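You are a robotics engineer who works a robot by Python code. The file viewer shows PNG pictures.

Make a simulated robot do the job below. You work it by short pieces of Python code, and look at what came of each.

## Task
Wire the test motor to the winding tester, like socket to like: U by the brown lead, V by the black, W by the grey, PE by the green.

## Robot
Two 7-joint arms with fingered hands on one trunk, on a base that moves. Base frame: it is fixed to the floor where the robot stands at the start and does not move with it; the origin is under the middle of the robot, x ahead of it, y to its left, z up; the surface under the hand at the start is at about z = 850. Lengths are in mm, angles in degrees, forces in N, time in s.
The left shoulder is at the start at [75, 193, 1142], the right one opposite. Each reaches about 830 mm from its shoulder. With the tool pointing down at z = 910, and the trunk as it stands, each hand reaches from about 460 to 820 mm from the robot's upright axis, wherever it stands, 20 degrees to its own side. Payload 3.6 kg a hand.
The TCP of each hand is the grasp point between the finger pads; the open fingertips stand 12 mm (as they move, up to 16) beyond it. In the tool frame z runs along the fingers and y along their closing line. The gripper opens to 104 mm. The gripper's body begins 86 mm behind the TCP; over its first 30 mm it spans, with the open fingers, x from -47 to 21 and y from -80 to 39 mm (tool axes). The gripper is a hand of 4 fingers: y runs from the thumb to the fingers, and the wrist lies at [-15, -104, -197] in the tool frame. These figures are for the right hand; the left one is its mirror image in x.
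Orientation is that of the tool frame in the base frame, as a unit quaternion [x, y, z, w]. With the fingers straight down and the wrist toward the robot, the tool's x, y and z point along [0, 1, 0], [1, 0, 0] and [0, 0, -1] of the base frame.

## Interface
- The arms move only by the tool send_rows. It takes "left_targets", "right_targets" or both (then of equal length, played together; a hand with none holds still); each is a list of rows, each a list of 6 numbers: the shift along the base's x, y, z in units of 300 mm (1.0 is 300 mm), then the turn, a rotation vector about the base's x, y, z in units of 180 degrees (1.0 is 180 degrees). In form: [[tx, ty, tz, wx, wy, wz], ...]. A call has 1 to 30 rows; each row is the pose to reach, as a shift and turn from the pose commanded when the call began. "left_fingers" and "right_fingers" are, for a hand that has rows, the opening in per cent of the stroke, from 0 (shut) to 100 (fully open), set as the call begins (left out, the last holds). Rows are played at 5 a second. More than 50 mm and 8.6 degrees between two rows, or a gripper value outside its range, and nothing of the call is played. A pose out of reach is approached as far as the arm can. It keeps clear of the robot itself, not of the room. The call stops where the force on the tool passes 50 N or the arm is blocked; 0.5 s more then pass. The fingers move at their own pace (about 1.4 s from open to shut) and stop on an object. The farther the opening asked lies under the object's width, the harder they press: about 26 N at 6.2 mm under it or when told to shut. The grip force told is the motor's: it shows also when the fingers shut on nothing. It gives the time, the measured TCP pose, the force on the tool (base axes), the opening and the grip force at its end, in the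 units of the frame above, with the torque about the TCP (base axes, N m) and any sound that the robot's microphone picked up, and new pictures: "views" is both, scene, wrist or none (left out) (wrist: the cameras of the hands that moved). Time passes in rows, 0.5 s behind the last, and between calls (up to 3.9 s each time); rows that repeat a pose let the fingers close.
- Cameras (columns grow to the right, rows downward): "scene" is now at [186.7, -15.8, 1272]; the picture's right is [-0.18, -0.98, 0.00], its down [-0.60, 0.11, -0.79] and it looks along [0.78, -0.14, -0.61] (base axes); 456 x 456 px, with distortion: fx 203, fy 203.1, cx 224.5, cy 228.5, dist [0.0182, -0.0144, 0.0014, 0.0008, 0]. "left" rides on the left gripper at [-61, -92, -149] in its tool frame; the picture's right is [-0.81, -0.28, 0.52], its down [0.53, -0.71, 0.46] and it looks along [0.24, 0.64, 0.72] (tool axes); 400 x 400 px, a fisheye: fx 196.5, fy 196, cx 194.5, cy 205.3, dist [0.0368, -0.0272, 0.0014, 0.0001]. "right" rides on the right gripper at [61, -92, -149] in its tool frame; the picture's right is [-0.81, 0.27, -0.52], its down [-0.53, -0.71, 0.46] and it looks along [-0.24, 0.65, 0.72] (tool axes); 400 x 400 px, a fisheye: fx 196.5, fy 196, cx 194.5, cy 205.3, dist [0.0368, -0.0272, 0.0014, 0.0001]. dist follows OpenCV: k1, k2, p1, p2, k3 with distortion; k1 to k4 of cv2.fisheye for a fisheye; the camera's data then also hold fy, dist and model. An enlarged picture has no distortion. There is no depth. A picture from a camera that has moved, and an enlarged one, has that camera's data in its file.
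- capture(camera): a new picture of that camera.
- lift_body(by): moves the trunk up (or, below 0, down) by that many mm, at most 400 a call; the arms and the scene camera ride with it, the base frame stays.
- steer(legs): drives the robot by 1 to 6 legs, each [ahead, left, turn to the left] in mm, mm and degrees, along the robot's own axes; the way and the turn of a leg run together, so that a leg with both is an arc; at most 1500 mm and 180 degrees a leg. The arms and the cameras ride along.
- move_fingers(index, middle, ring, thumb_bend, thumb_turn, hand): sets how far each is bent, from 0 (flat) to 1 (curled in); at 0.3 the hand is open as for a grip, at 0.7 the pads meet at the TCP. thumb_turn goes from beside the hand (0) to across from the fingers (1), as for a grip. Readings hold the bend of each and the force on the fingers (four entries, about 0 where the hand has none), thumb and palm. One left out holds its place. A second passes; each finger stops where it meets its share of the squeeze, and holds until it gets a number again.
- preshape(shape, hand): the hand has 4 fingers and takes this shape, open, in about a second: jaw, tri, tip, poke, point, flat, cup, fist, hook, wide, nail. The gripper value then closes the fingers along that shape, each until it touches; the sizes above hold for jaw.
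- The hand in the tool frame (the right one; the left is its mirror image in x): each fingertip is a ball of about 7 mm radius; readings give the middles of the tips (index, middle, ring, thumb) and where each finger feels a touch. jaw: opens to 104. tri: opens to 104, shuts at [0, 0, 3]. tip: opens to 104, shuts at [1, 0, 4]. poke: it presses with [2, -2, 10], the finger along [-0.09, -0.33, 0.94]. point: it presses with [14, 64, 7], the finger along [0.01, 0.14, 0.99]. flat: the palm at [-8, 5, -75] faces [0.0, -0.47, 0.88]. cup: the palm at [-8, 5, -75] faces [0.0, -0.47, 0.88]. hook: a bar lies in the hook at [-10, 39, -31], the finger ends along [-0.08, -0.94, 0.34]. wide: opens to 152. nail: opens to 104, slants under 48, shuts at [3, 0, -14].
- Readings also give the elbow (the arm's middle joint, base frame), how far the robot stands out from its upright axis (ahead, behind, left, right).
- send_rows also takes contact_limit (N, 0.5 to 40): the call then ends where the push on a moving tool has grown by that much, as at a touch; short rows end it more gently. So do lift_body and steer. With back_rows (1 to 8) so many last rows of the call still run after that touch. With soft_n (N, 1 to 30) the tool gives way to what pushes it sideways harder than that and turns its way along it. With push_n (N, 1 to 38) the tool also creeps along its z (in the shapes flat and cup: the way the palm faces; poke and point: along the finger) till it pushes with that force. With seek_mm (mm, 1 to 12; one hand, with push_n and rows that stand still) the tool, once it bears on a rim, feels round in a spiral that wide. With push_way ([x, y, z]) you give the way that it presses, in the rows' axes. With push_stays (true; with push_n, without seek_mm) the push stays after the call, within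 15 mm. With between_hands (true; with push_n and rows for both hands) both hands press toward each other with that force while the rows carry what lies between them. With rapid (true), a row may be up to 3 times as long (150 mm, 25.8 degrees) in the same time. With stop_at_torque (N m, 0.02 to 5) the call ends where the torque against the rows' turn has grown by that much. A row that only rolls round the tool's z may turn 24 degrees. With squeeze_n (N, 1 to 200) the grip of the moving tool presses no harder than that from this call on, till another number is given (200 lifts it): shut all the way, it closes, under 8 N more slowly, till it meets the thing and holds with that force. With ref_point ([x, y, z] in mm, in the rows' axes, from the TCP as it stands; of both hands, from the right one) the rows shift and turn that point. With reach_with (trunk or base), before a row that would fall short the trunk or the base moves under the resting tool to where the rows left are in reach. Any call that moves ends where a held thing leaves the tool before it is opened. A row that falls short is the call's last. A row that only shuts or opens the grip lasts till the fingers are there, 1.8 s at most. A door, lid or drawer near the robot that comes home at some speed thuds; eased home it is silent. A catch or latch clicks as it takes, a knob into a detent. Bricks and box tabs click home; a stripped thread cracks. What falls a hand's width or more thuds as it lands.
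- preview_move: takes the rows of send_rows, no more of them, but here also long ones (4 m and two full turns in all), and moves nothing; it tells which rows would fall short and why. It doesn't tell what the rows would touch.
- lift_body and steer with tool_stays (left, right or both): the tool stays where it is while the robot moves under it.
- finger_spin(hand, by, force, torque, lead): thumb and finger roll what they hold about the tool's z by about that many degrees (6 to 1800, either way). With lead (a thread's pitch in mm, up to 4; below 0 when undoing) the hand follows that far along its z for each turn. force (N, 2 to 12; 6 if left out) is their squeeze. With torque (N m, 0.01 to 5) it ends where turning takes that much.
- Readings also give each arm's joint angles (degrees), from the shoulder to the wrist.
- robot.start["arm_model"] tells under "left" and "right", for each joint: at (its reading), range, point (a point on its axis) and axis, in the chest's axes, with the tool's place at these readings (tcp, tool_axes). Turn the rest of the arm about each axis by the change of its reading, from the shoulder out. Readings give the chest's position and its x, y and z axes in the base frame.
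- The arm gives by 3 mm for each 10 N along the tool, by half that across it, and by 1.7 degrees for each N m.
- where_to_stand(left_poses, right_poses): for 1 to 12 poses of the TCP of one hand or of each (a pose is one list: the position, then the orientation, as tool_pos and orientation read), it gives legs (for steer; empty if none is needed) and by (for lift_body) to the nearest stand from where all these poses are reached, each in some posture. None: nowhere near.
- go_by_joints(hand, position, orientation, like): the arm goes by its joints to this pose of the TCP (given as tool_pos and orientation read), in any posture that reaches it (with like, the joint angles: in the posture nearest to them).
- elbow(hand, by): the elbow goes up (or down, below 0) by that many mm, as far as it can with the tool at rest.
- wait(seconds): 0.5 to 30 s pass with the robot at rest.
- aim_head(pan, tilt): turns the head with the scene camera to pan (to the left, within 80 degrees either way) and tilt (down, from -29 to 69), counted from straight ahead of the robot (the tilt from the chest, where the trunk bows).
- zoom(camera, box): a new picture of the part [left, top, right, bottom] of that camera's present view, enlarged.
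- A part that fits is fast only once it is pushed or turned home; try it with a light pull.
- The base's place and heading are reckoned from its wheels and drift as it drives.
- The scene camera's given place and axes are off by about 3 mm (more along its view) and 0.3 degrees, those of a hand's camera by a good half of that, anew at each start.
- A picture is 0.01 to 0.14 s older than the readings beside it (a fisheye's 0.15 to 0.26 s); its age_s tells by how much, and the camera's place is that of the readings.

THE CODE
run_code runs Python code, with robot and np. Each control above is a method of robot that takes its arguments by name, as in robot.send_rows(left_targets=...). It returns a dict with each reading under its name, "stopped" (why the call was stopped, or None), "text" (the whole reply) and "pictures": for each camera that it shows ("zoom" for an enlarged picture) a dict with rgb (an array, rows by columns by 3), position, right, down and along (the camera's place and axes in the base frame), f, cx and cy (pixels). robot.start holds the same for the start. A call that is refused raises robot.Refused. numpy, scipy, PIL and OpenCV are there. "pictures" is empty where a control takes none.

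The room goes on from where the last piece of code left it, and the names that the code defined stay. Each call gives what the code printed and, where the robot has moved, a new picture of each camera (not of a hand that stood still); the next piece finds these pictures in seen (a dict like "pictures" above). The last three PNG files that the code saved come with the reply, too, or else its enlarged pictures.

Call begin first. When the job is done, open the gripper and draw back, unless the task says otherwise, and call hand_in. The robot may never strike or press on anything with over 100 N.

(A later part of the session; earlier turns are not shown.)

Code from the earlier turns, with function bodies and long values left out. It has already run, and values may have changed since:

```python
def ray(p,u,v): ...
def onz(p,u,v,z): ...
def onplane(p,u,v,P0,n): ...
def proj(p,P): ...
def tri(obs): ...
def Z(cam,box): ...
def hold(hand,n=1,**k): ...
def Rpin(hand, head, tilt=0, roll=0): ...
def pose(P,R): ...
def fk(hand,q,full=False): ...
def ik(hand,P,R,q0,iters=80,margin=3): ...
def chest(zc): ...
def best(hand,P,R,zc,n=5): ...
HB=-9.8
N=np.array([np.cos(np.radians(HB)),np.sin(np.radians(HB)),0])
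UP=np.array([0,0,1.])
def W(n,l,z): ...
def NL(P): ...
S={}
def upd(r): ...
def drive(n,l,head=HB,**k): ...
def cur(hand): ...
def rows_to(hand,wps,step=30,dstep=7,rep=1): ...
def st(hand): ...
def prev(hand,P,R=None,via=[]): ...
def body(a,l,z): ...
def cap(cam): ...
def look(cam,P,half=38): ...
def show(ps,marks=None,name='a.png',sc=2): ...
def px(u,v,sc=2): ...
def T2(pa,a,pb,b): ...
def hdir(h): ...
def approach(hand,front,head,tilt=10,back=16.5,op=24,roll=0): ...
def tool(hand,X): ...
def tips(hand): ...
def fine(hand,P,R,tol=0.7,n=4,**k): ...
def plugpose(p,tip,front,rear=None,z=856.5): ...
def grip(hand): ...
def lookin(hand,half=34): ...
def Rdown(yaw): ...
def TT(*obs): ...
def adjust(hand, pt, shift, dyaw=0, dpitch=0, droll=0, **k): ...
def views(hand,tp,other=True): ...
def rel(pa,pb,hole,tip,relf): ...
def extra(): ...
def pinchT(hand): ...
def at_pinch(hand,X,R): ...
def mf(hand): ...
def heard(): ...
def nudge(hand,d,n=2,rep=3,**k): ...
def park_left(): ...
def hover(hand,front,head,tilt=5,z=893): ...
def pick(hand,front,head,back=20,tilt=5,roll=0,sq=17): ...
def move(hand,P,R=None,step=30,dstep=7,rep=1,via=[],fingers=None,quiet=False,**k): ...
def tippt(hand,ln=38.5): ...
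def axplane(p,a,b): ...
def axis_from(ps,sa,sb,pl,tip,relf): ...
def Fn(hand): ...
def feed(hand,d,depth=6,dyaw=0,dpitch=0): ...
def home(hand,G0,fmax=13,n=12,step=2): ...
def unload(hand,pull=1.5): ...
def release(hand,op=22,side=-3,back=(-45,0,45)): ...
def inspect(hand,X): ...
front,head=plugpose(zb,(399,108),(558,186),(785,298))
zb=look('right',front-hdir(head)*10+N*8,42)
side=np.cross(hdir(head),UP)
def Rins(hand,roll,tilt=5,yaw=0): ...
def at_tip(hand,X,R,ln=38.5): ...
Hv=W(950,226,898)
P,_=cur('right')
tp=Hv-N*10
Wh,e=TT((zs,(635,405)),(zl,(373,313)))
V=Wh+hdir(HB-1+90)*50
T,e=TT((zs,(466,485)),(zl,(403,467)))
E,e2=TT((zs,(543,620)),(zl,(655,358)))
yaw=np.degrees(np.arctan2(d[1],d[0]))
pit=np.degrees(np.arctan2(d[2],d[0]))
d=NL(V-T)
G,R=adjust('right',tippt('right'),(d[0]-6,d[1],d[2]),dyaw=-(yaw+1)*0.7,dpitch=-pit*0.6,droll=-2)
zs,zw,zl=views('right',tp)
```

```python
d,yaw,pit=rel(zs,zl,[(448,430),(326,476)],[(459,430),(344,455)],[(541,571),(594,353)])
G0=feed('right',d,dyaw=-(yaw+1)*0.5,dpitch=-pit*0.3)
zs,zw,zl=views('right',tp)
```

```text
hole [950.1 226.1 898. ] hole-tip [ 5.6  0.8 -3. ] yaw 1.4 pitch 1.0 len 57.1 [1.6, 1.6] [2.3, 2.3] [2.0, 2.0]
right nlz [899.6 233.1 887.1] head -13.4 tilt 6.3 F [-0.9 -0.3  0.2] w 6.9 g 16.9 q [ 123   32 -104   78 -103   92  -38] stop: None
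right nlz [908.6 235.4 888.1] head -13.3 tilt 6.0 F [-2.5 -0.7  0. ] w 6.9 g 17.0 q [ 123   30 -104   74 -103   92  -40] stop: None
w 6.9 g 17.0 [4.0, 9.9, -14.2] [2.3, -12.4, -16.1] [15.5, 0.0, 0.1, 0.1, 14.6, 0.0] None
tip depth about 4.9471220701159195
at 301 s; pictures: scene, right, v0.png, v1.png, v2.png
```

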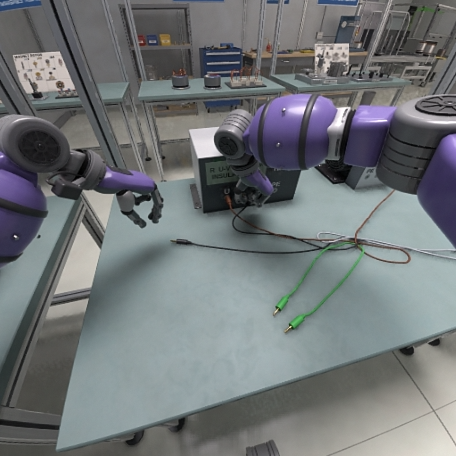

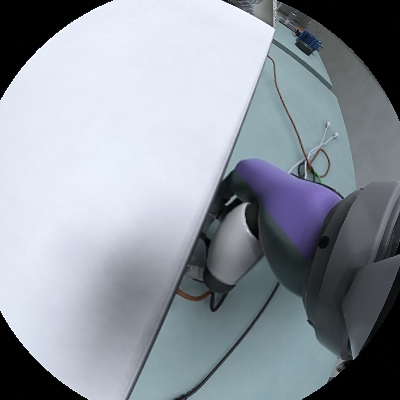

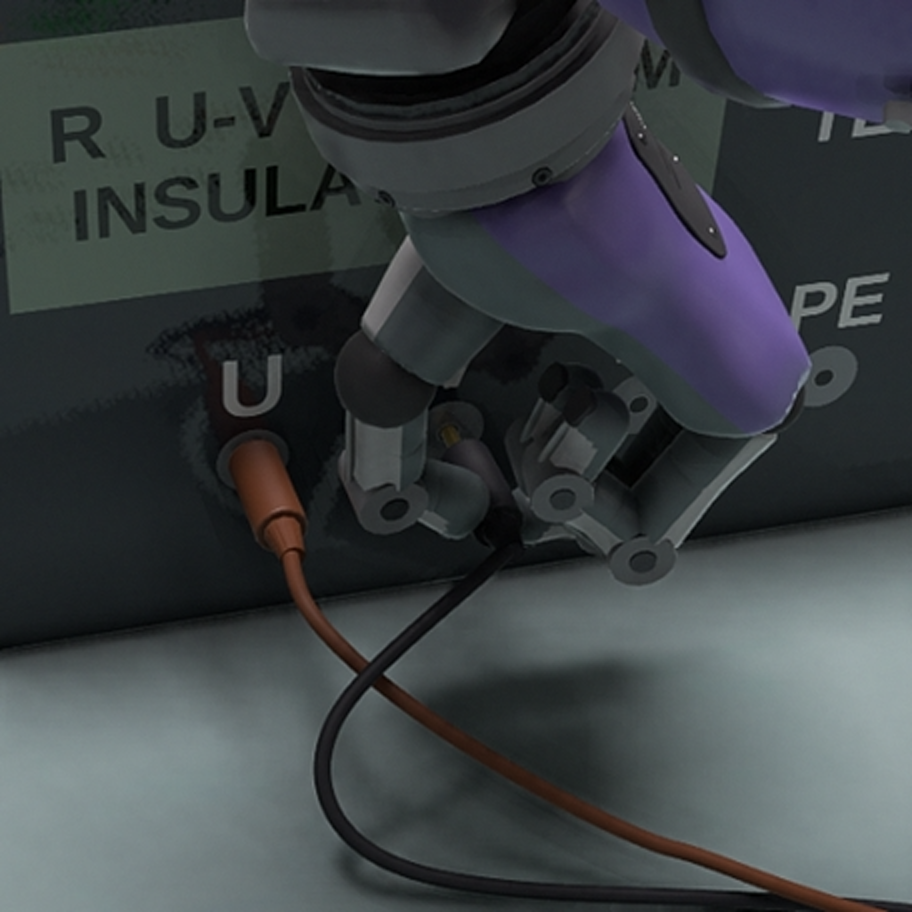

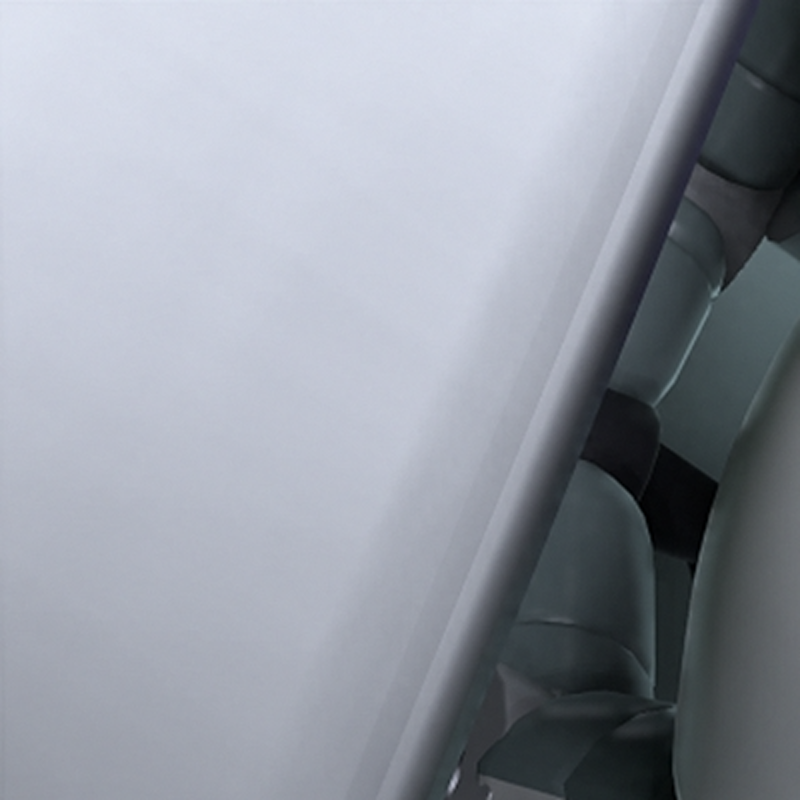

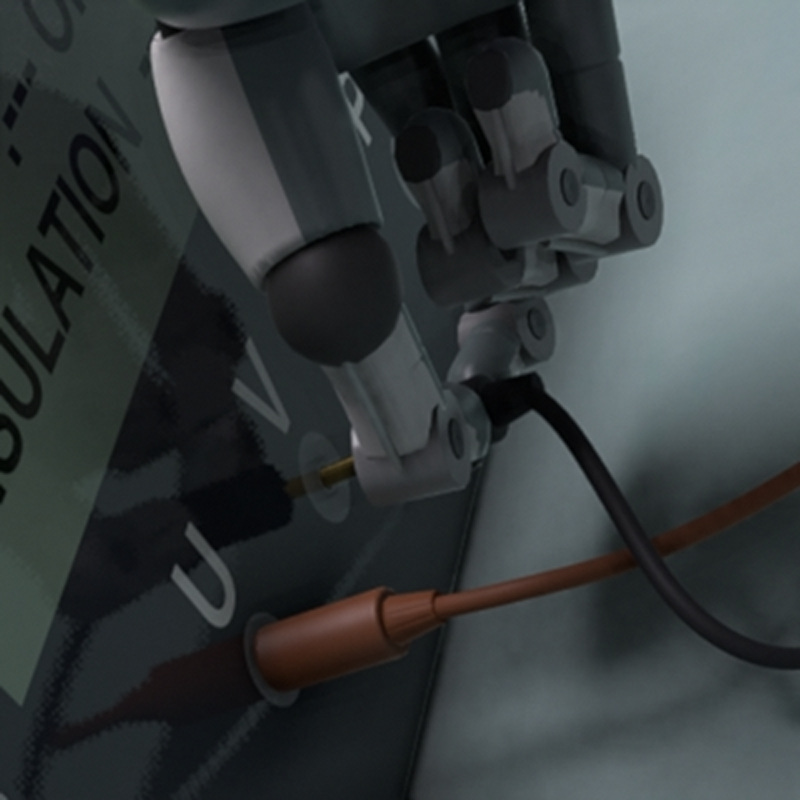

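```python
def home(hand,G0,fmax=15,n=16,step=2):
    snap=False
    for i in range(n):
        F=Fn(hand); c=np.clip(F[1:]*0.2,-0.7,0.7)*(np.abs(F[1:])>1)
        nudge(hand,(step if F[0]>-9.5 else 1.2,c[0],c[1]),rep=2)
        snap=snap or bool(heard())
        if Fn(hand)[0]<-(12.5 if snap else fmax) or S['stopped']: break
    print('depth about',np.dot(cur(hand)[0]-G0,N)-2.5,'snap',snap); return snap
ok=home('right',G0)
if ok:
    unload('right'); release('right',op=20,back=(-50,0,45))
    zs,zw,zl=inspect('right',W(930,226,898))
else: zs,zw,zl=views('right',tp)
```

```text
tcp [911.  236.1 888.1] F [-3.7 -0.6 -0.5] w 6.2 ff [14.1, 0.1, 0.1, 0.1, 13.7, 0.0] [] 
tcp [912.5 236.  888. ] F [-3.2  0.6  0.2] w 6.0 ff [14.1, 0.0, 0.0, 0.0, 14.2, 0.0] [] 
tcp [915.3 235.6 888.3] F [-4.1 -0.9 -0.4] w 6.0 ff [14.6, 0.0, 0.1, 0.0, 14.7, 0.0] [] 
tcp [914.8 235.4 889.1] F [-5.2 -0.8 -0.2] w 6.0 ff [14.9, 0.0, 0.0, 0.1, 14.5, 0.0] [] 
tcp [918.1 235.2 888. ] F [-8.7  1.2  0.1] w 6.0 ff [14.6, 0.1, 0.1, 0.0, 14.8, 0.0] [] 
tcp [917.3 233.9 887.8] F [-10.2   0.5   0.2] w 6.0 ff [15.0, 0.0, 0.0, 0.1, 15.0, 0.1] [] 
tcp [919.8 235.2 887.3] F [-11.7  -1.    0.3] w 6.1 ff [15.2, 0.1, 0.0, 0.0, 14.4, 0.0] [] 
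tcp [922.  234.9 888.4] F [-9.   0.5 -0.4] w 6.2 ff [15.0, 0.0, 0.1, 0.0, 15.0, 0.1] ['heard: snap'] 
tcp [922.4 234.9 888.3] F [-11.5  -0.6   0.2] w 6.8 ff [15.5, 0.1, 0.0, 0.0, 15.2, 0.0] [] 
tcp [923.5 235.3 887.2] F [-14.3  -1.1   0.8] w 6.8 ff [16.1, 0.0, 0.0, 0.1, 14.9, 0.0] [] 
depth about 19.87516287565495 snap True
tcp [922.3 235.3 886.9] F [-6.3 -1.5 -0.3] w 6.8 ff [16.5, 0.1, 0.0, 0.0, 14.8, 0.0] [] 
tcp [921.9 234.6 888.4] F [-2.4 -1.4 -0.9] w 6.8 ff [16.6, 0.0, 0.0, 0.0, 14.6, 0.0] [] 
tcp [921.7 234.8 888.4] F [-1.8 -2.5 -0.7] w 6.8 ff [16.5, 0.1, 0.0, 0.1, 14.5, 0.1] [] 
tcp [921.1 234.3 887.9] F [ 1.8 -1.6 -0.7] w 6.8 ff [16.0, 0.1, 0.0, 0.0, 15.0, 0.0] [] 
w 21.8 g 0.0 [2.1, 17.7, -13.6] [3.2, -18.3, -15.2] [0.0, 0.0, 0.0, 0.1, 0.0, 0.0] None
right nlz [868.5 235.9 931.3] head -13.3 tilt 5.9 F [ 0.9 -0.1 -0.5] w 21.8 g 0.0 q [ 128   36 -101   88 -100   98  -34] stop: None
at 319 s; pictures: scene, right, v0.png, v1.png, v2.png
```

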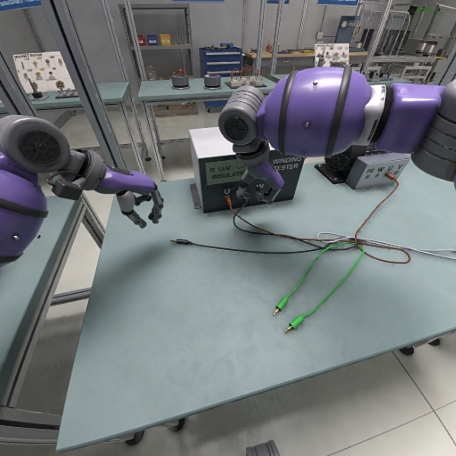

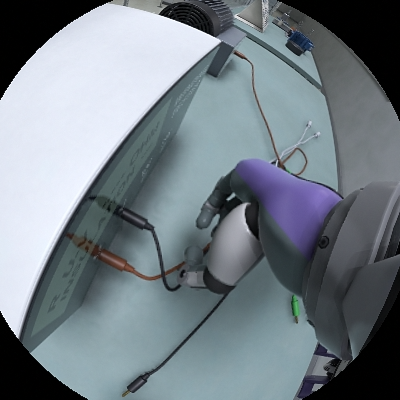

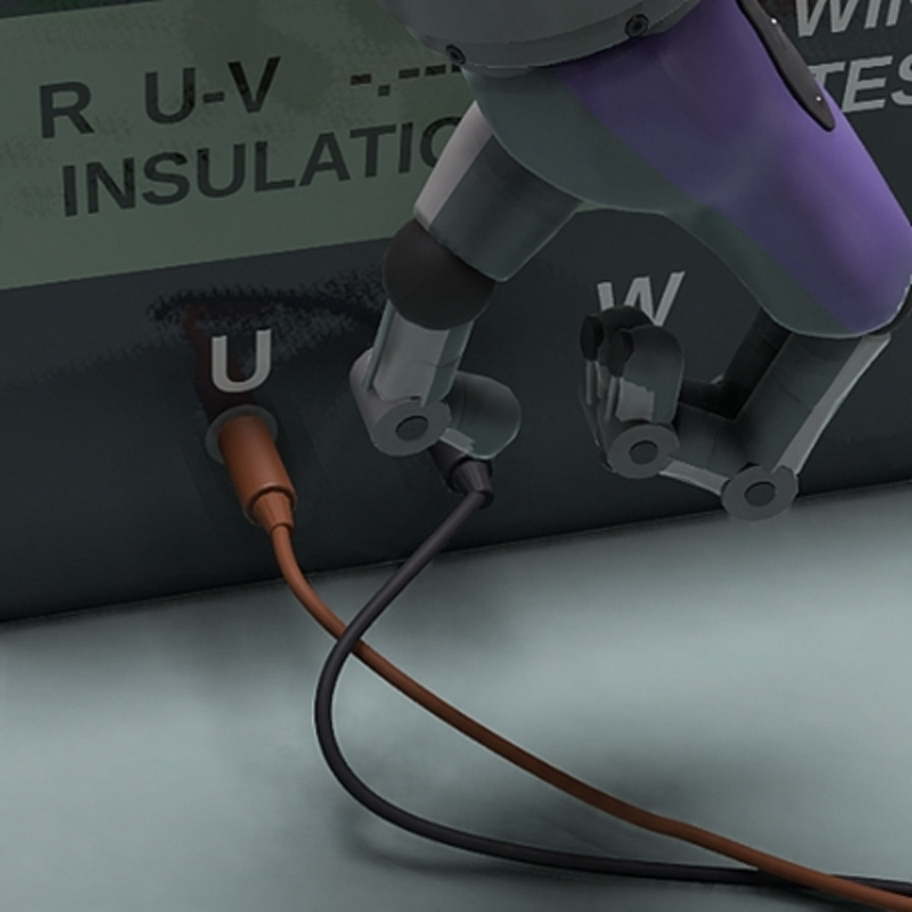

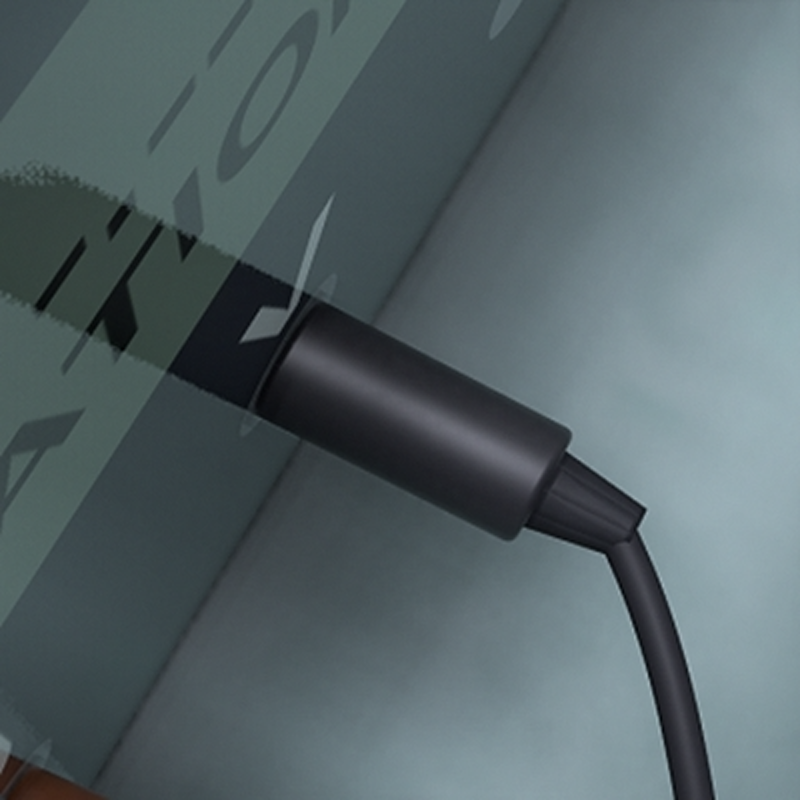

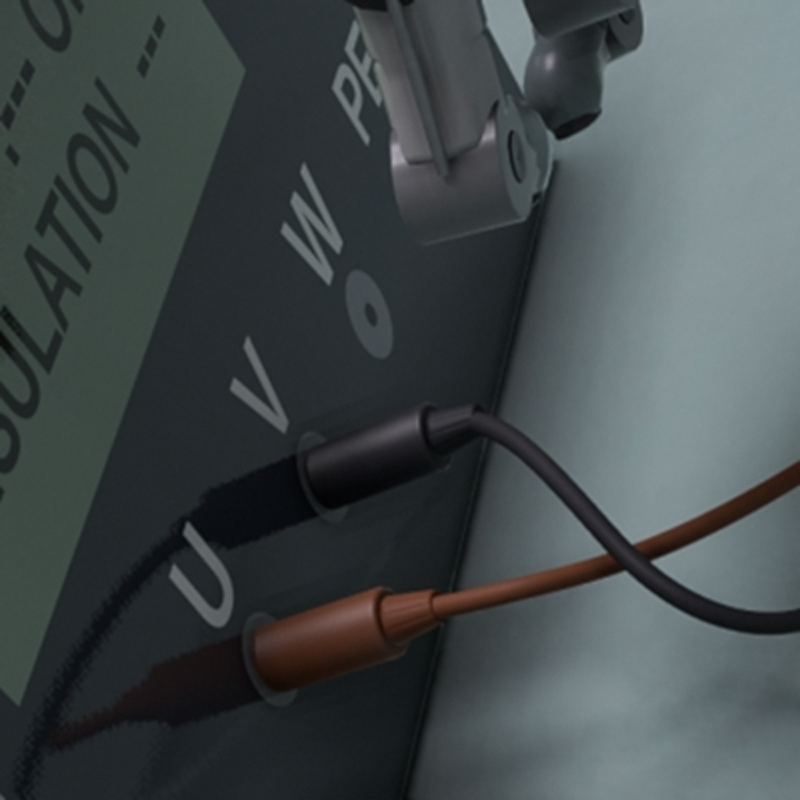

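```python
park_left()
P,R=cur('right'); move('right',P+W(-40,60,50),None)
p1=cap('scene'); za=look('scene',W(850,430,857)); 
c=[W(856,433,856.5)]
zb=hover('right',c[0],60); show([zb,za])
```

```text
left nlz [ 763.6  816.5 1091.5] head -99.2 tilt 0.1 F [ 0.9 -0.6 -0.5] w 9.4 g 0.0 q [ 79  72 -12 111  74 -97  24] stop: None
right nlz [830.5 295.1 983.6] head -13.3 tilt 5.8 F [-0.6 -0.3  0.2] w 21.8 g 0.0 q [ 135   31 -102   95  -91  102  -24] stop: None
right nlz [845.  408.7 890.4] head 59.8 tilt 4.8 F [0.6 0.3 0.3] w 23.7 g 0.1 q [ 129   22 -112  104 -124   77  -66] stop: None
at 328 s; pictures: scene, right, left, v0.png, v1.png
```

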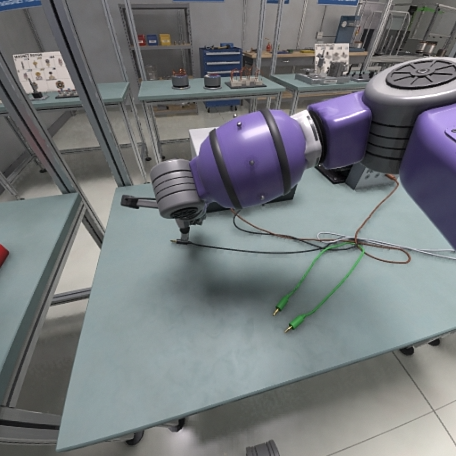

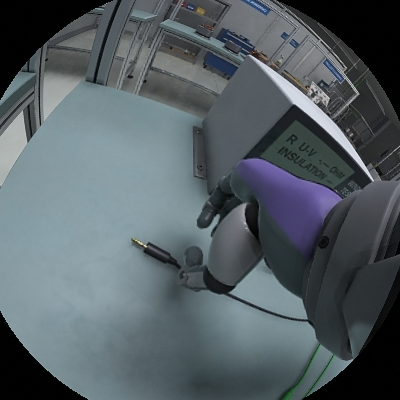

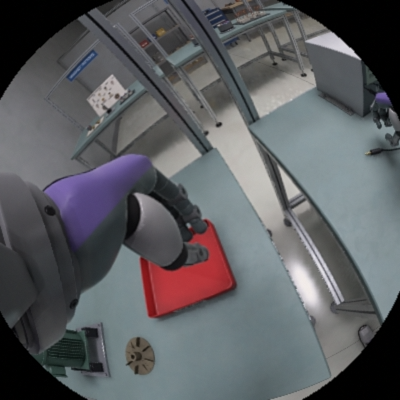

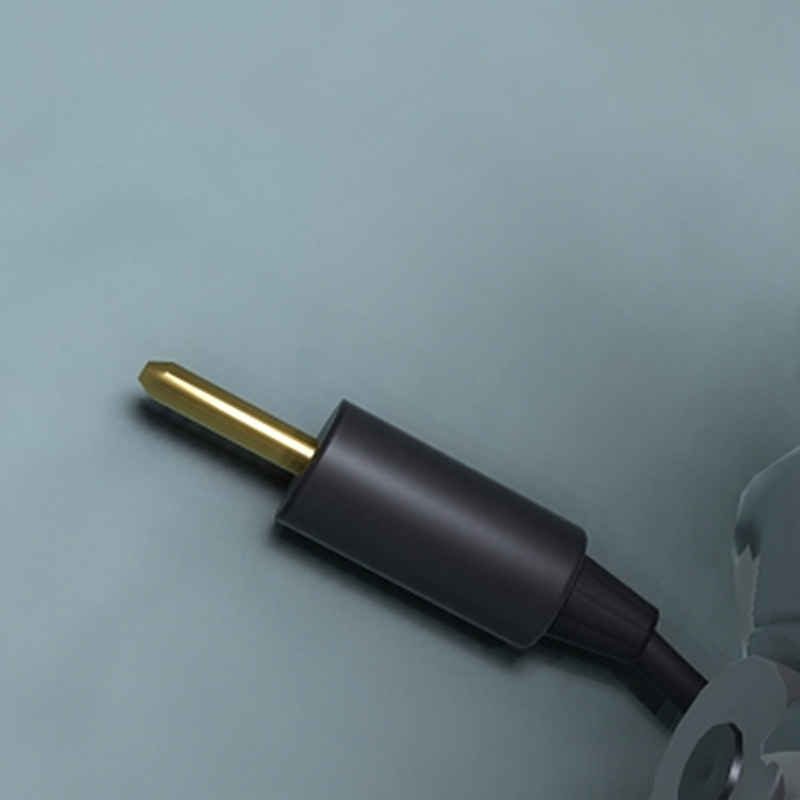

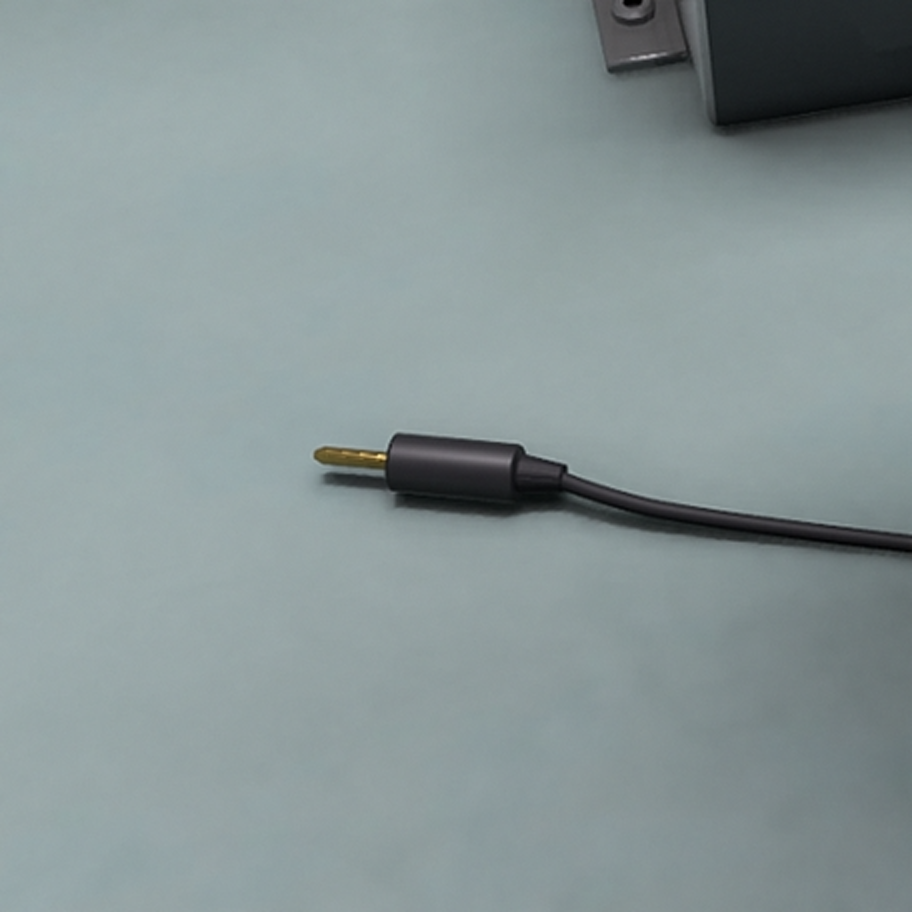

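```python
front,head=plugpose(zb,(138,377),(311,461),(556,590))
pick('right',front,head,back=19.5,tilt=5)
assert S['right_width']>3
P,R=cur('right')
move('right',W(790,240,1010),Rins('right',18,yaw=-1),via=[(P+W(-15,-25,70),None)],step=15,dstep=5); grip('right')
r=drive(270,160,contact_limit=5); grip('right'); st('right')
r=upd(robot.aim_head(pan=0,tilt=50)); p1=r['pictures']['scene']; z0=lookin('right'); show([p1,z0])
```

```text
front [846.3 442.8 856.5] head 59.5 pin 17.3 barrel 25.9
right nlz [839.5 423.7 847.4] head 59.8 tilt 4.9 F [-0.4 -1.1  0.2] w 23.7 g 0.1 q [ 124   18 -114  101 -130   76  -62] stop: None
down [array([858. , 418.8, 857. ]), array([823.2, 430.4, 858.4])] [1.3, 0.0, 0.0, 0.0, 1.5, 0.0]
w 8.7 g 4.6 [3.2, 9.8, -13.8] [3.1, -12.7, -16.4] [8.1, 0.0, 0.0, 0.0, 5.5, 0.0] None
w 7.7 g 4.7 [2.9, 10.1, -12.2] [3.0, -13.1, -15.7] [4.5, 0.0, 0.0, 0.1, 4.5, 0.1] None
w 5.0 g 16.7 [5.3, 7.7, -13.4] [1.2, -12.3, -14.6] [16.3, 0.0, 0.1, 0.0, 15.7, 0.0] None
right nlz [ 787.   241.  1008.4] head -12.3 tilt 4.8 F [0.2 0.2 0.1] w 4.9 g 16.7 q [ 139   45 -100  108  -89  104  -26] stop: None
w 4.9 g 16.7 [4.2, 8.0, -13.0] [4.0, -12.9, -15.2] [15.3, 0.0, 0.1, 0.0, 14.9, 0.0] None
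drive -> [272.4 164. ] -9.0 None
w 5.5 g 16.6 [4.2, 7.6, -14.7] [2.9, -13.3, -14.1] [16.2, 0.0, 0.0, 0.1, 15.9, 0.1] None
right nlz [ 771.9  -21.2 1007.9] head -11.9 tilt 4.7 F [ 0.   0.3 -0.1] w 5.5 g 16.6 q [ 139   45 -100  108  -89  105  -26] stop: None
at 349 s; pictures: scene, right, left, v0.png, v1.png
```

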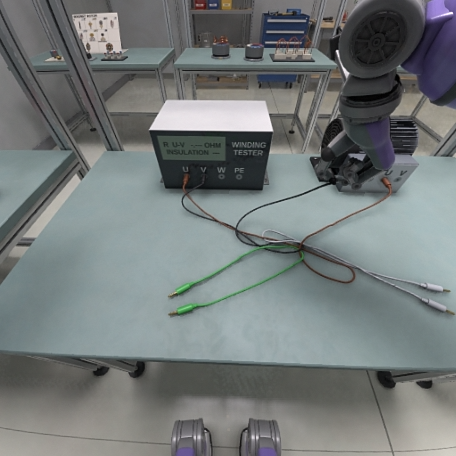

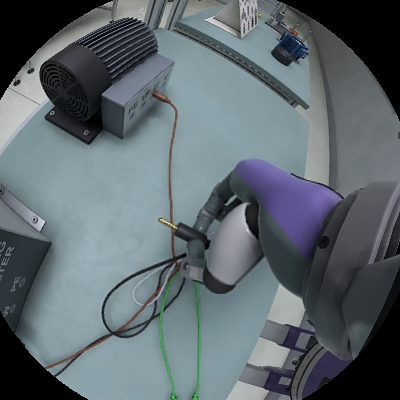

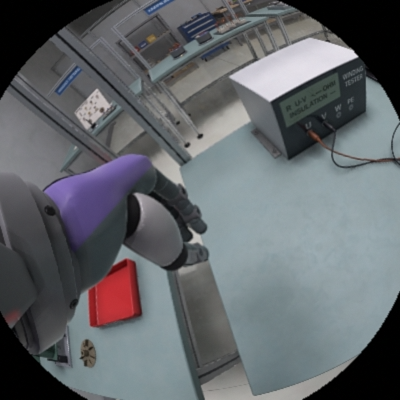

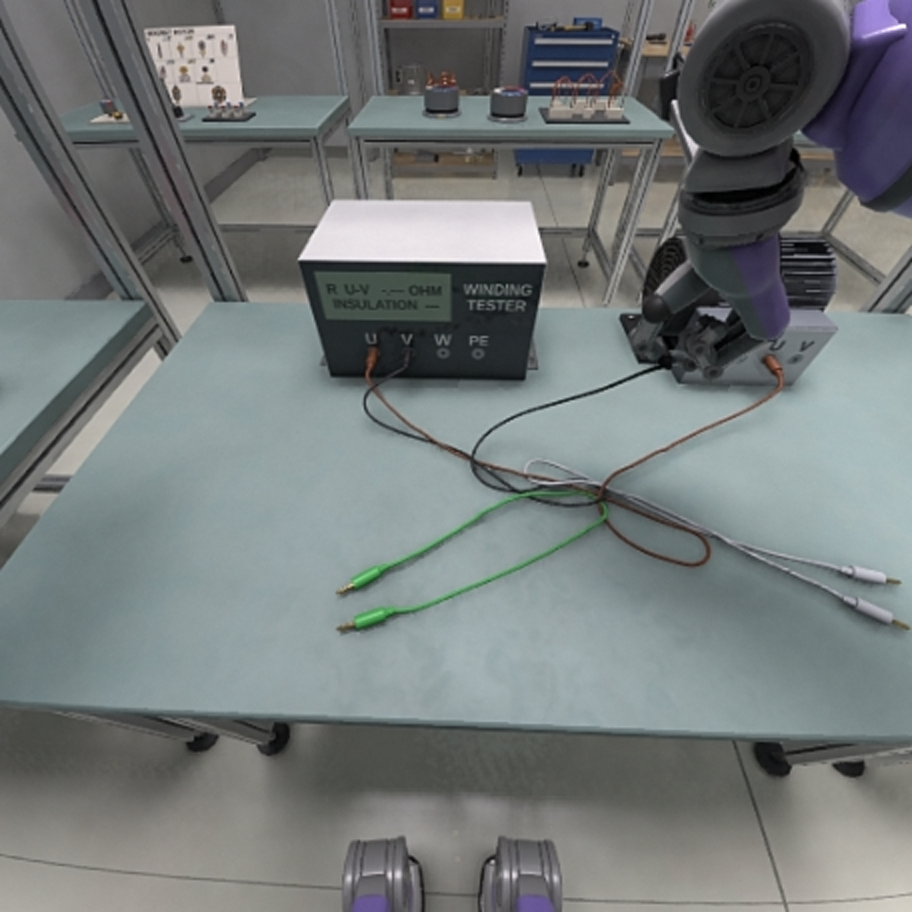

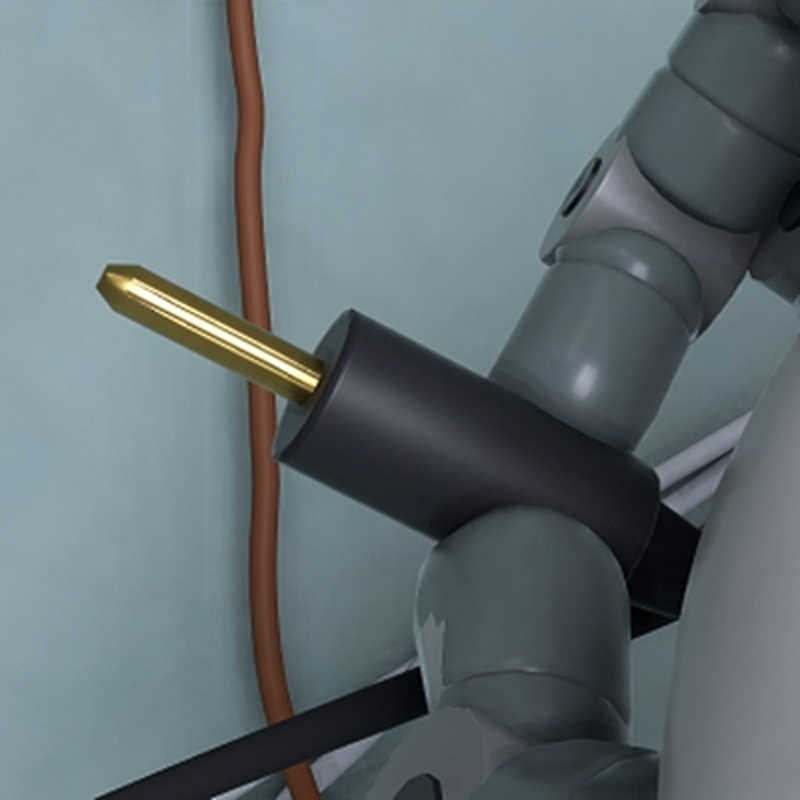

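```python
P,R=cur('right'); move('right',P+W(20,0,-55),None,step=15,contact_limit=4)
r=drive(280,10,contact_limit=4); grip('right'); st('right')
r=upd(robot.aim_head(pan=0,tilt=50)); p1=r['pictures']['scene']; z0=lookin('right'); zc=look('scene',W(750,20,857),60); show([p1,z0,zc])
```

```text
right nlz [791.7 -20.8 952.5] head -11.9 tilt 4.7 F [-0.1 -0.  -0.9] w 5.5 g 17.0 q [ 132   44 -102  105  -95   99  -27] stop: None
drive -> [277.3  10.7] -9.0 None
w 5.5 g 17.2 [4.2, 7.6, -14.7] [2.9, -13.3, -14.1] [16.2, 0.1, 0.0, 0.0, 15.7, 0.0] None
right nlz [ 799.1 -174.4  953.1] head -11.8 tilt 4.8 F [ 0.   0.4 -1.2] w 5.5 g 17.2 q [ 132   44 -102  105  -95   99  -27] stop: None
at 356 s; pictures: scene, right, left, v0.png, v1.png, v2.png
```

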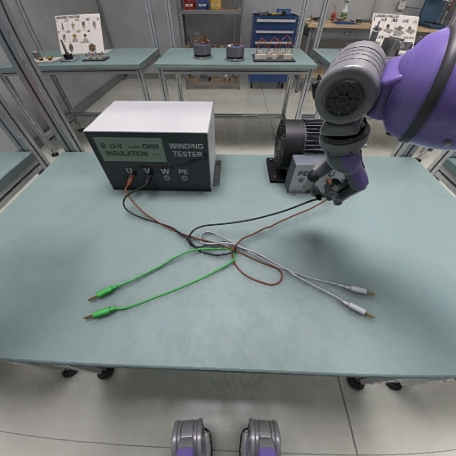

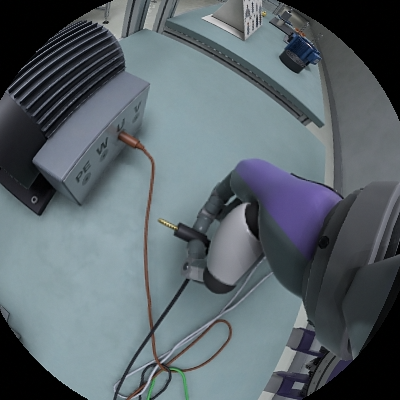

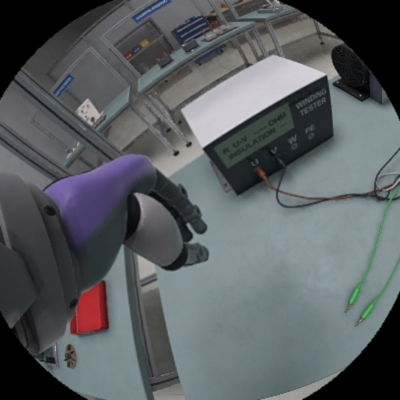

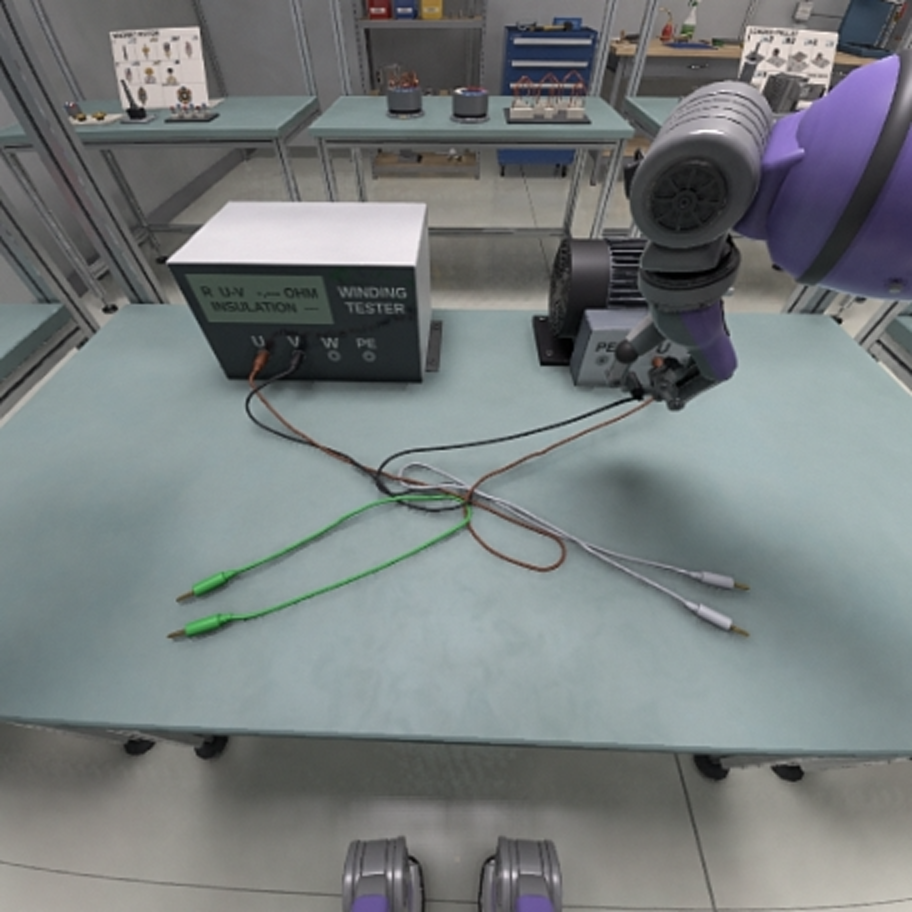

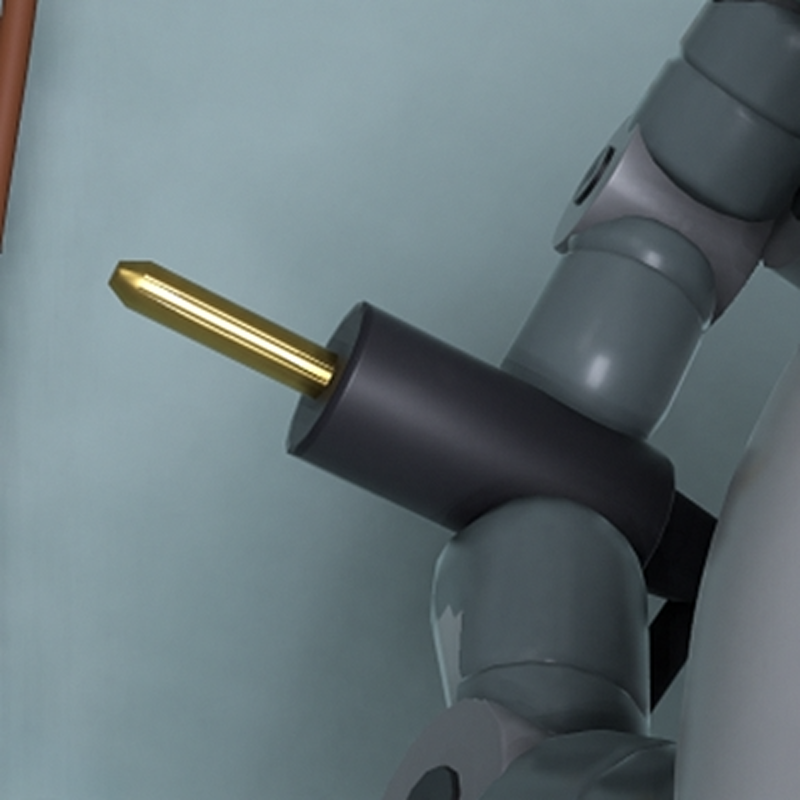

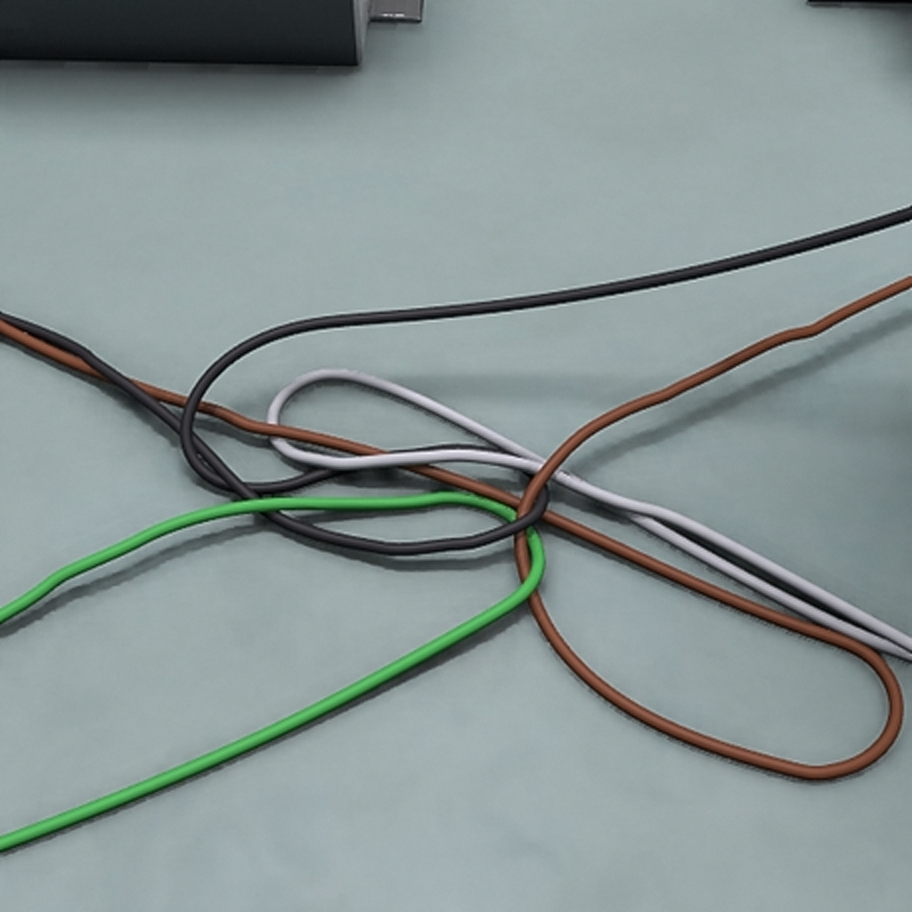

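```python
r=drive(290,-135,contact_limit=4); grip('right'); st('right')
P,R=cur('right'); move('right',P+W(45,0,-15),None,step=6,contact_limit=3,rep=3); print(mf('right')); grip('right')
r=upd(robot.aim_head(pan=5,tilt=50)); p1=r['pictures']['scene']; z0=lookin('right'); zc=look('scene',W(770,20,857),60); show([p1,z0,zc])
```

```text
drive -> [ 293.1 -136.7] -9.1 None
w 5.5 g 17.6 [4.2, 7.6, -14.7] [2.9, -13.3, -14.1] [16.3, 0.1, 0.0, 0.0, 15.7, 0.0] None
right nlz [ 810.  -325.1  953.1] head -12.2 tilt 4.7 F [ 0.3 -0.1 -0.1] w 5.5 g 17.6 q [ 132   44 -102  105  -95   99  -27] stop: None
right nlz [ 855.6 -323.6  937.7] head -12.2 tilt 4.7 F [-0.6  0.4  0. ] w 5.5 g 17.1 q [ 130   39 -102   93  -97   96  -34] stop: None
[-0.1 -0.  -0.2]
w 5.5 g 17.1 [4.2, 7.6, -14.7] [2.9, -13.3, -14.1] [16.3, 0.1, 0.0, 0.0, 15.7, 0.0] None
at 364 s; pictures: scene, right, left, v0.png, v1.png, v2.png
```

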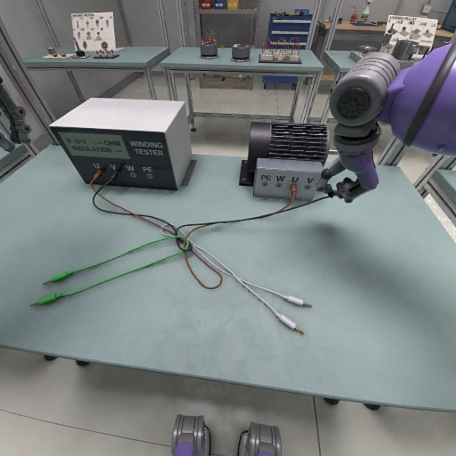

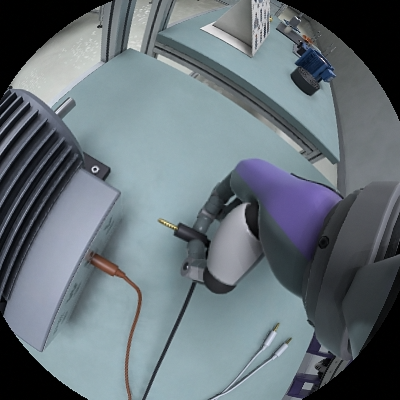

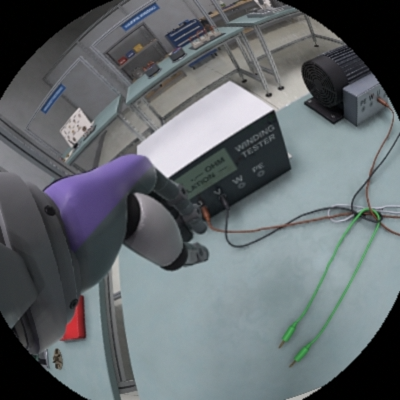

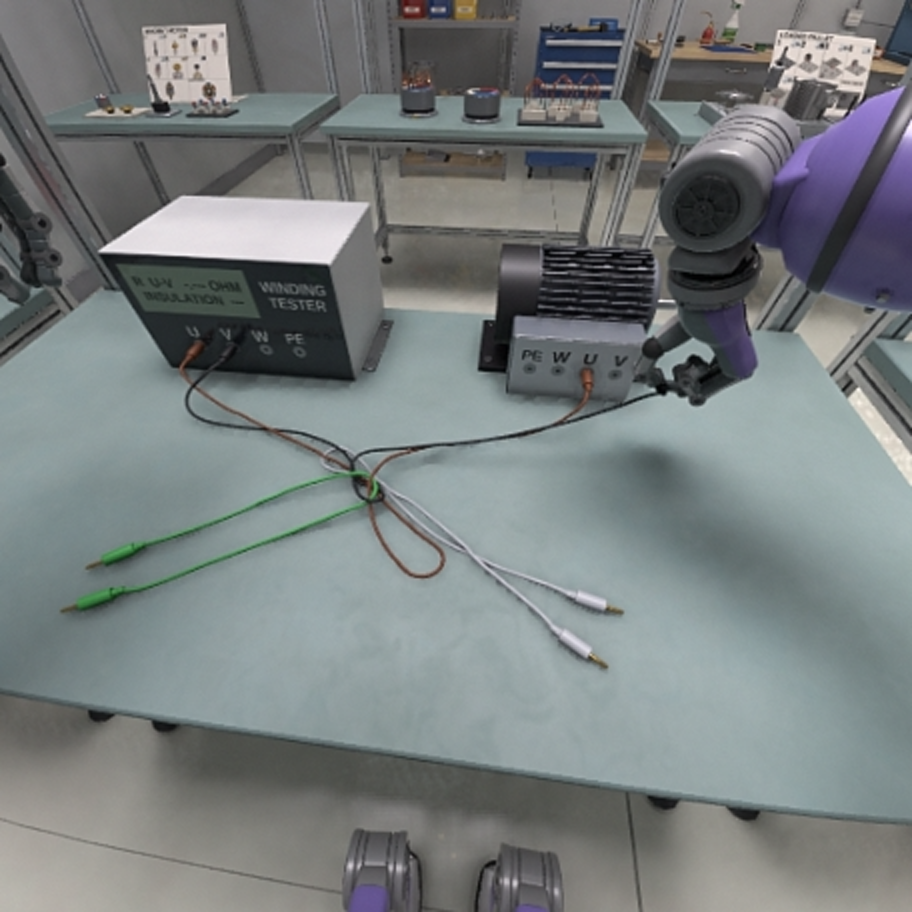

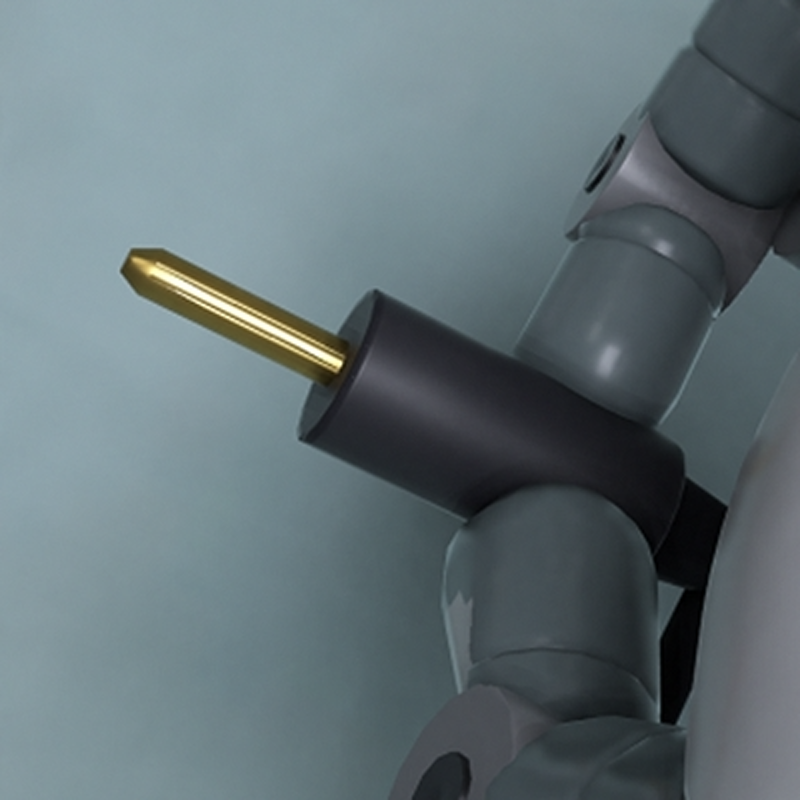

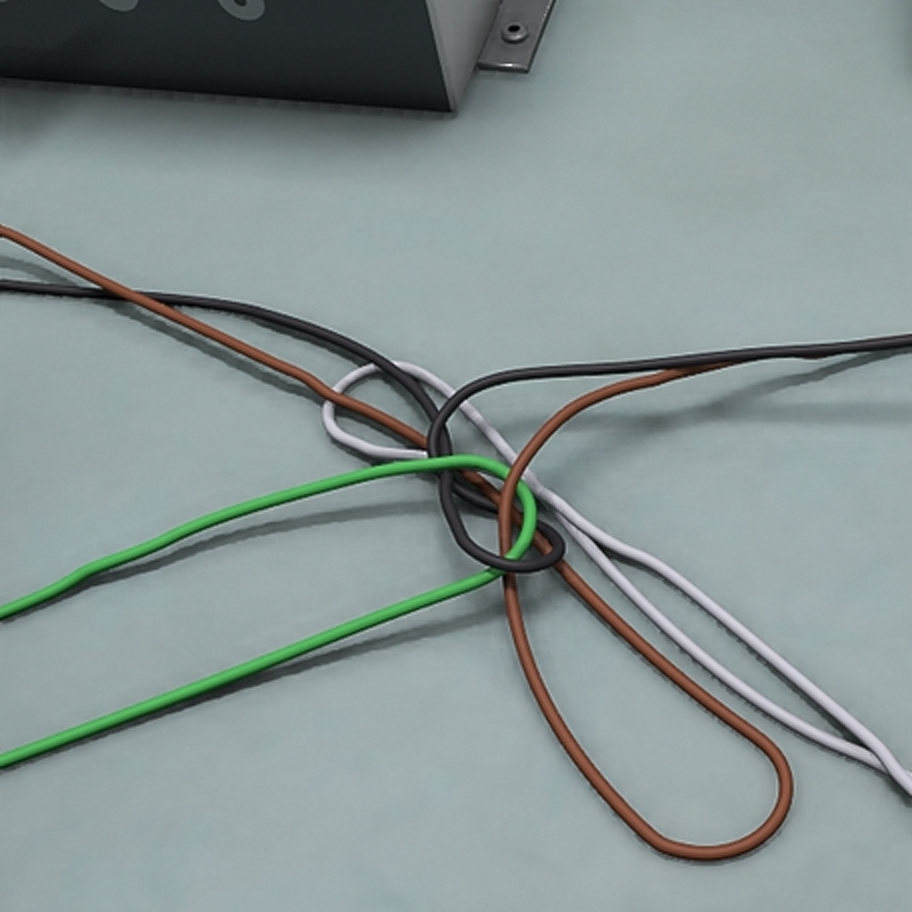

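```python
p1=upd(robot.aim_head(pan=-10,tilt=45))['pictures']['scene']
zs=look('scene',W(940,-265,895),38); show([zs])
```

```text
at 365 s; pictures: scene, v0.png
```

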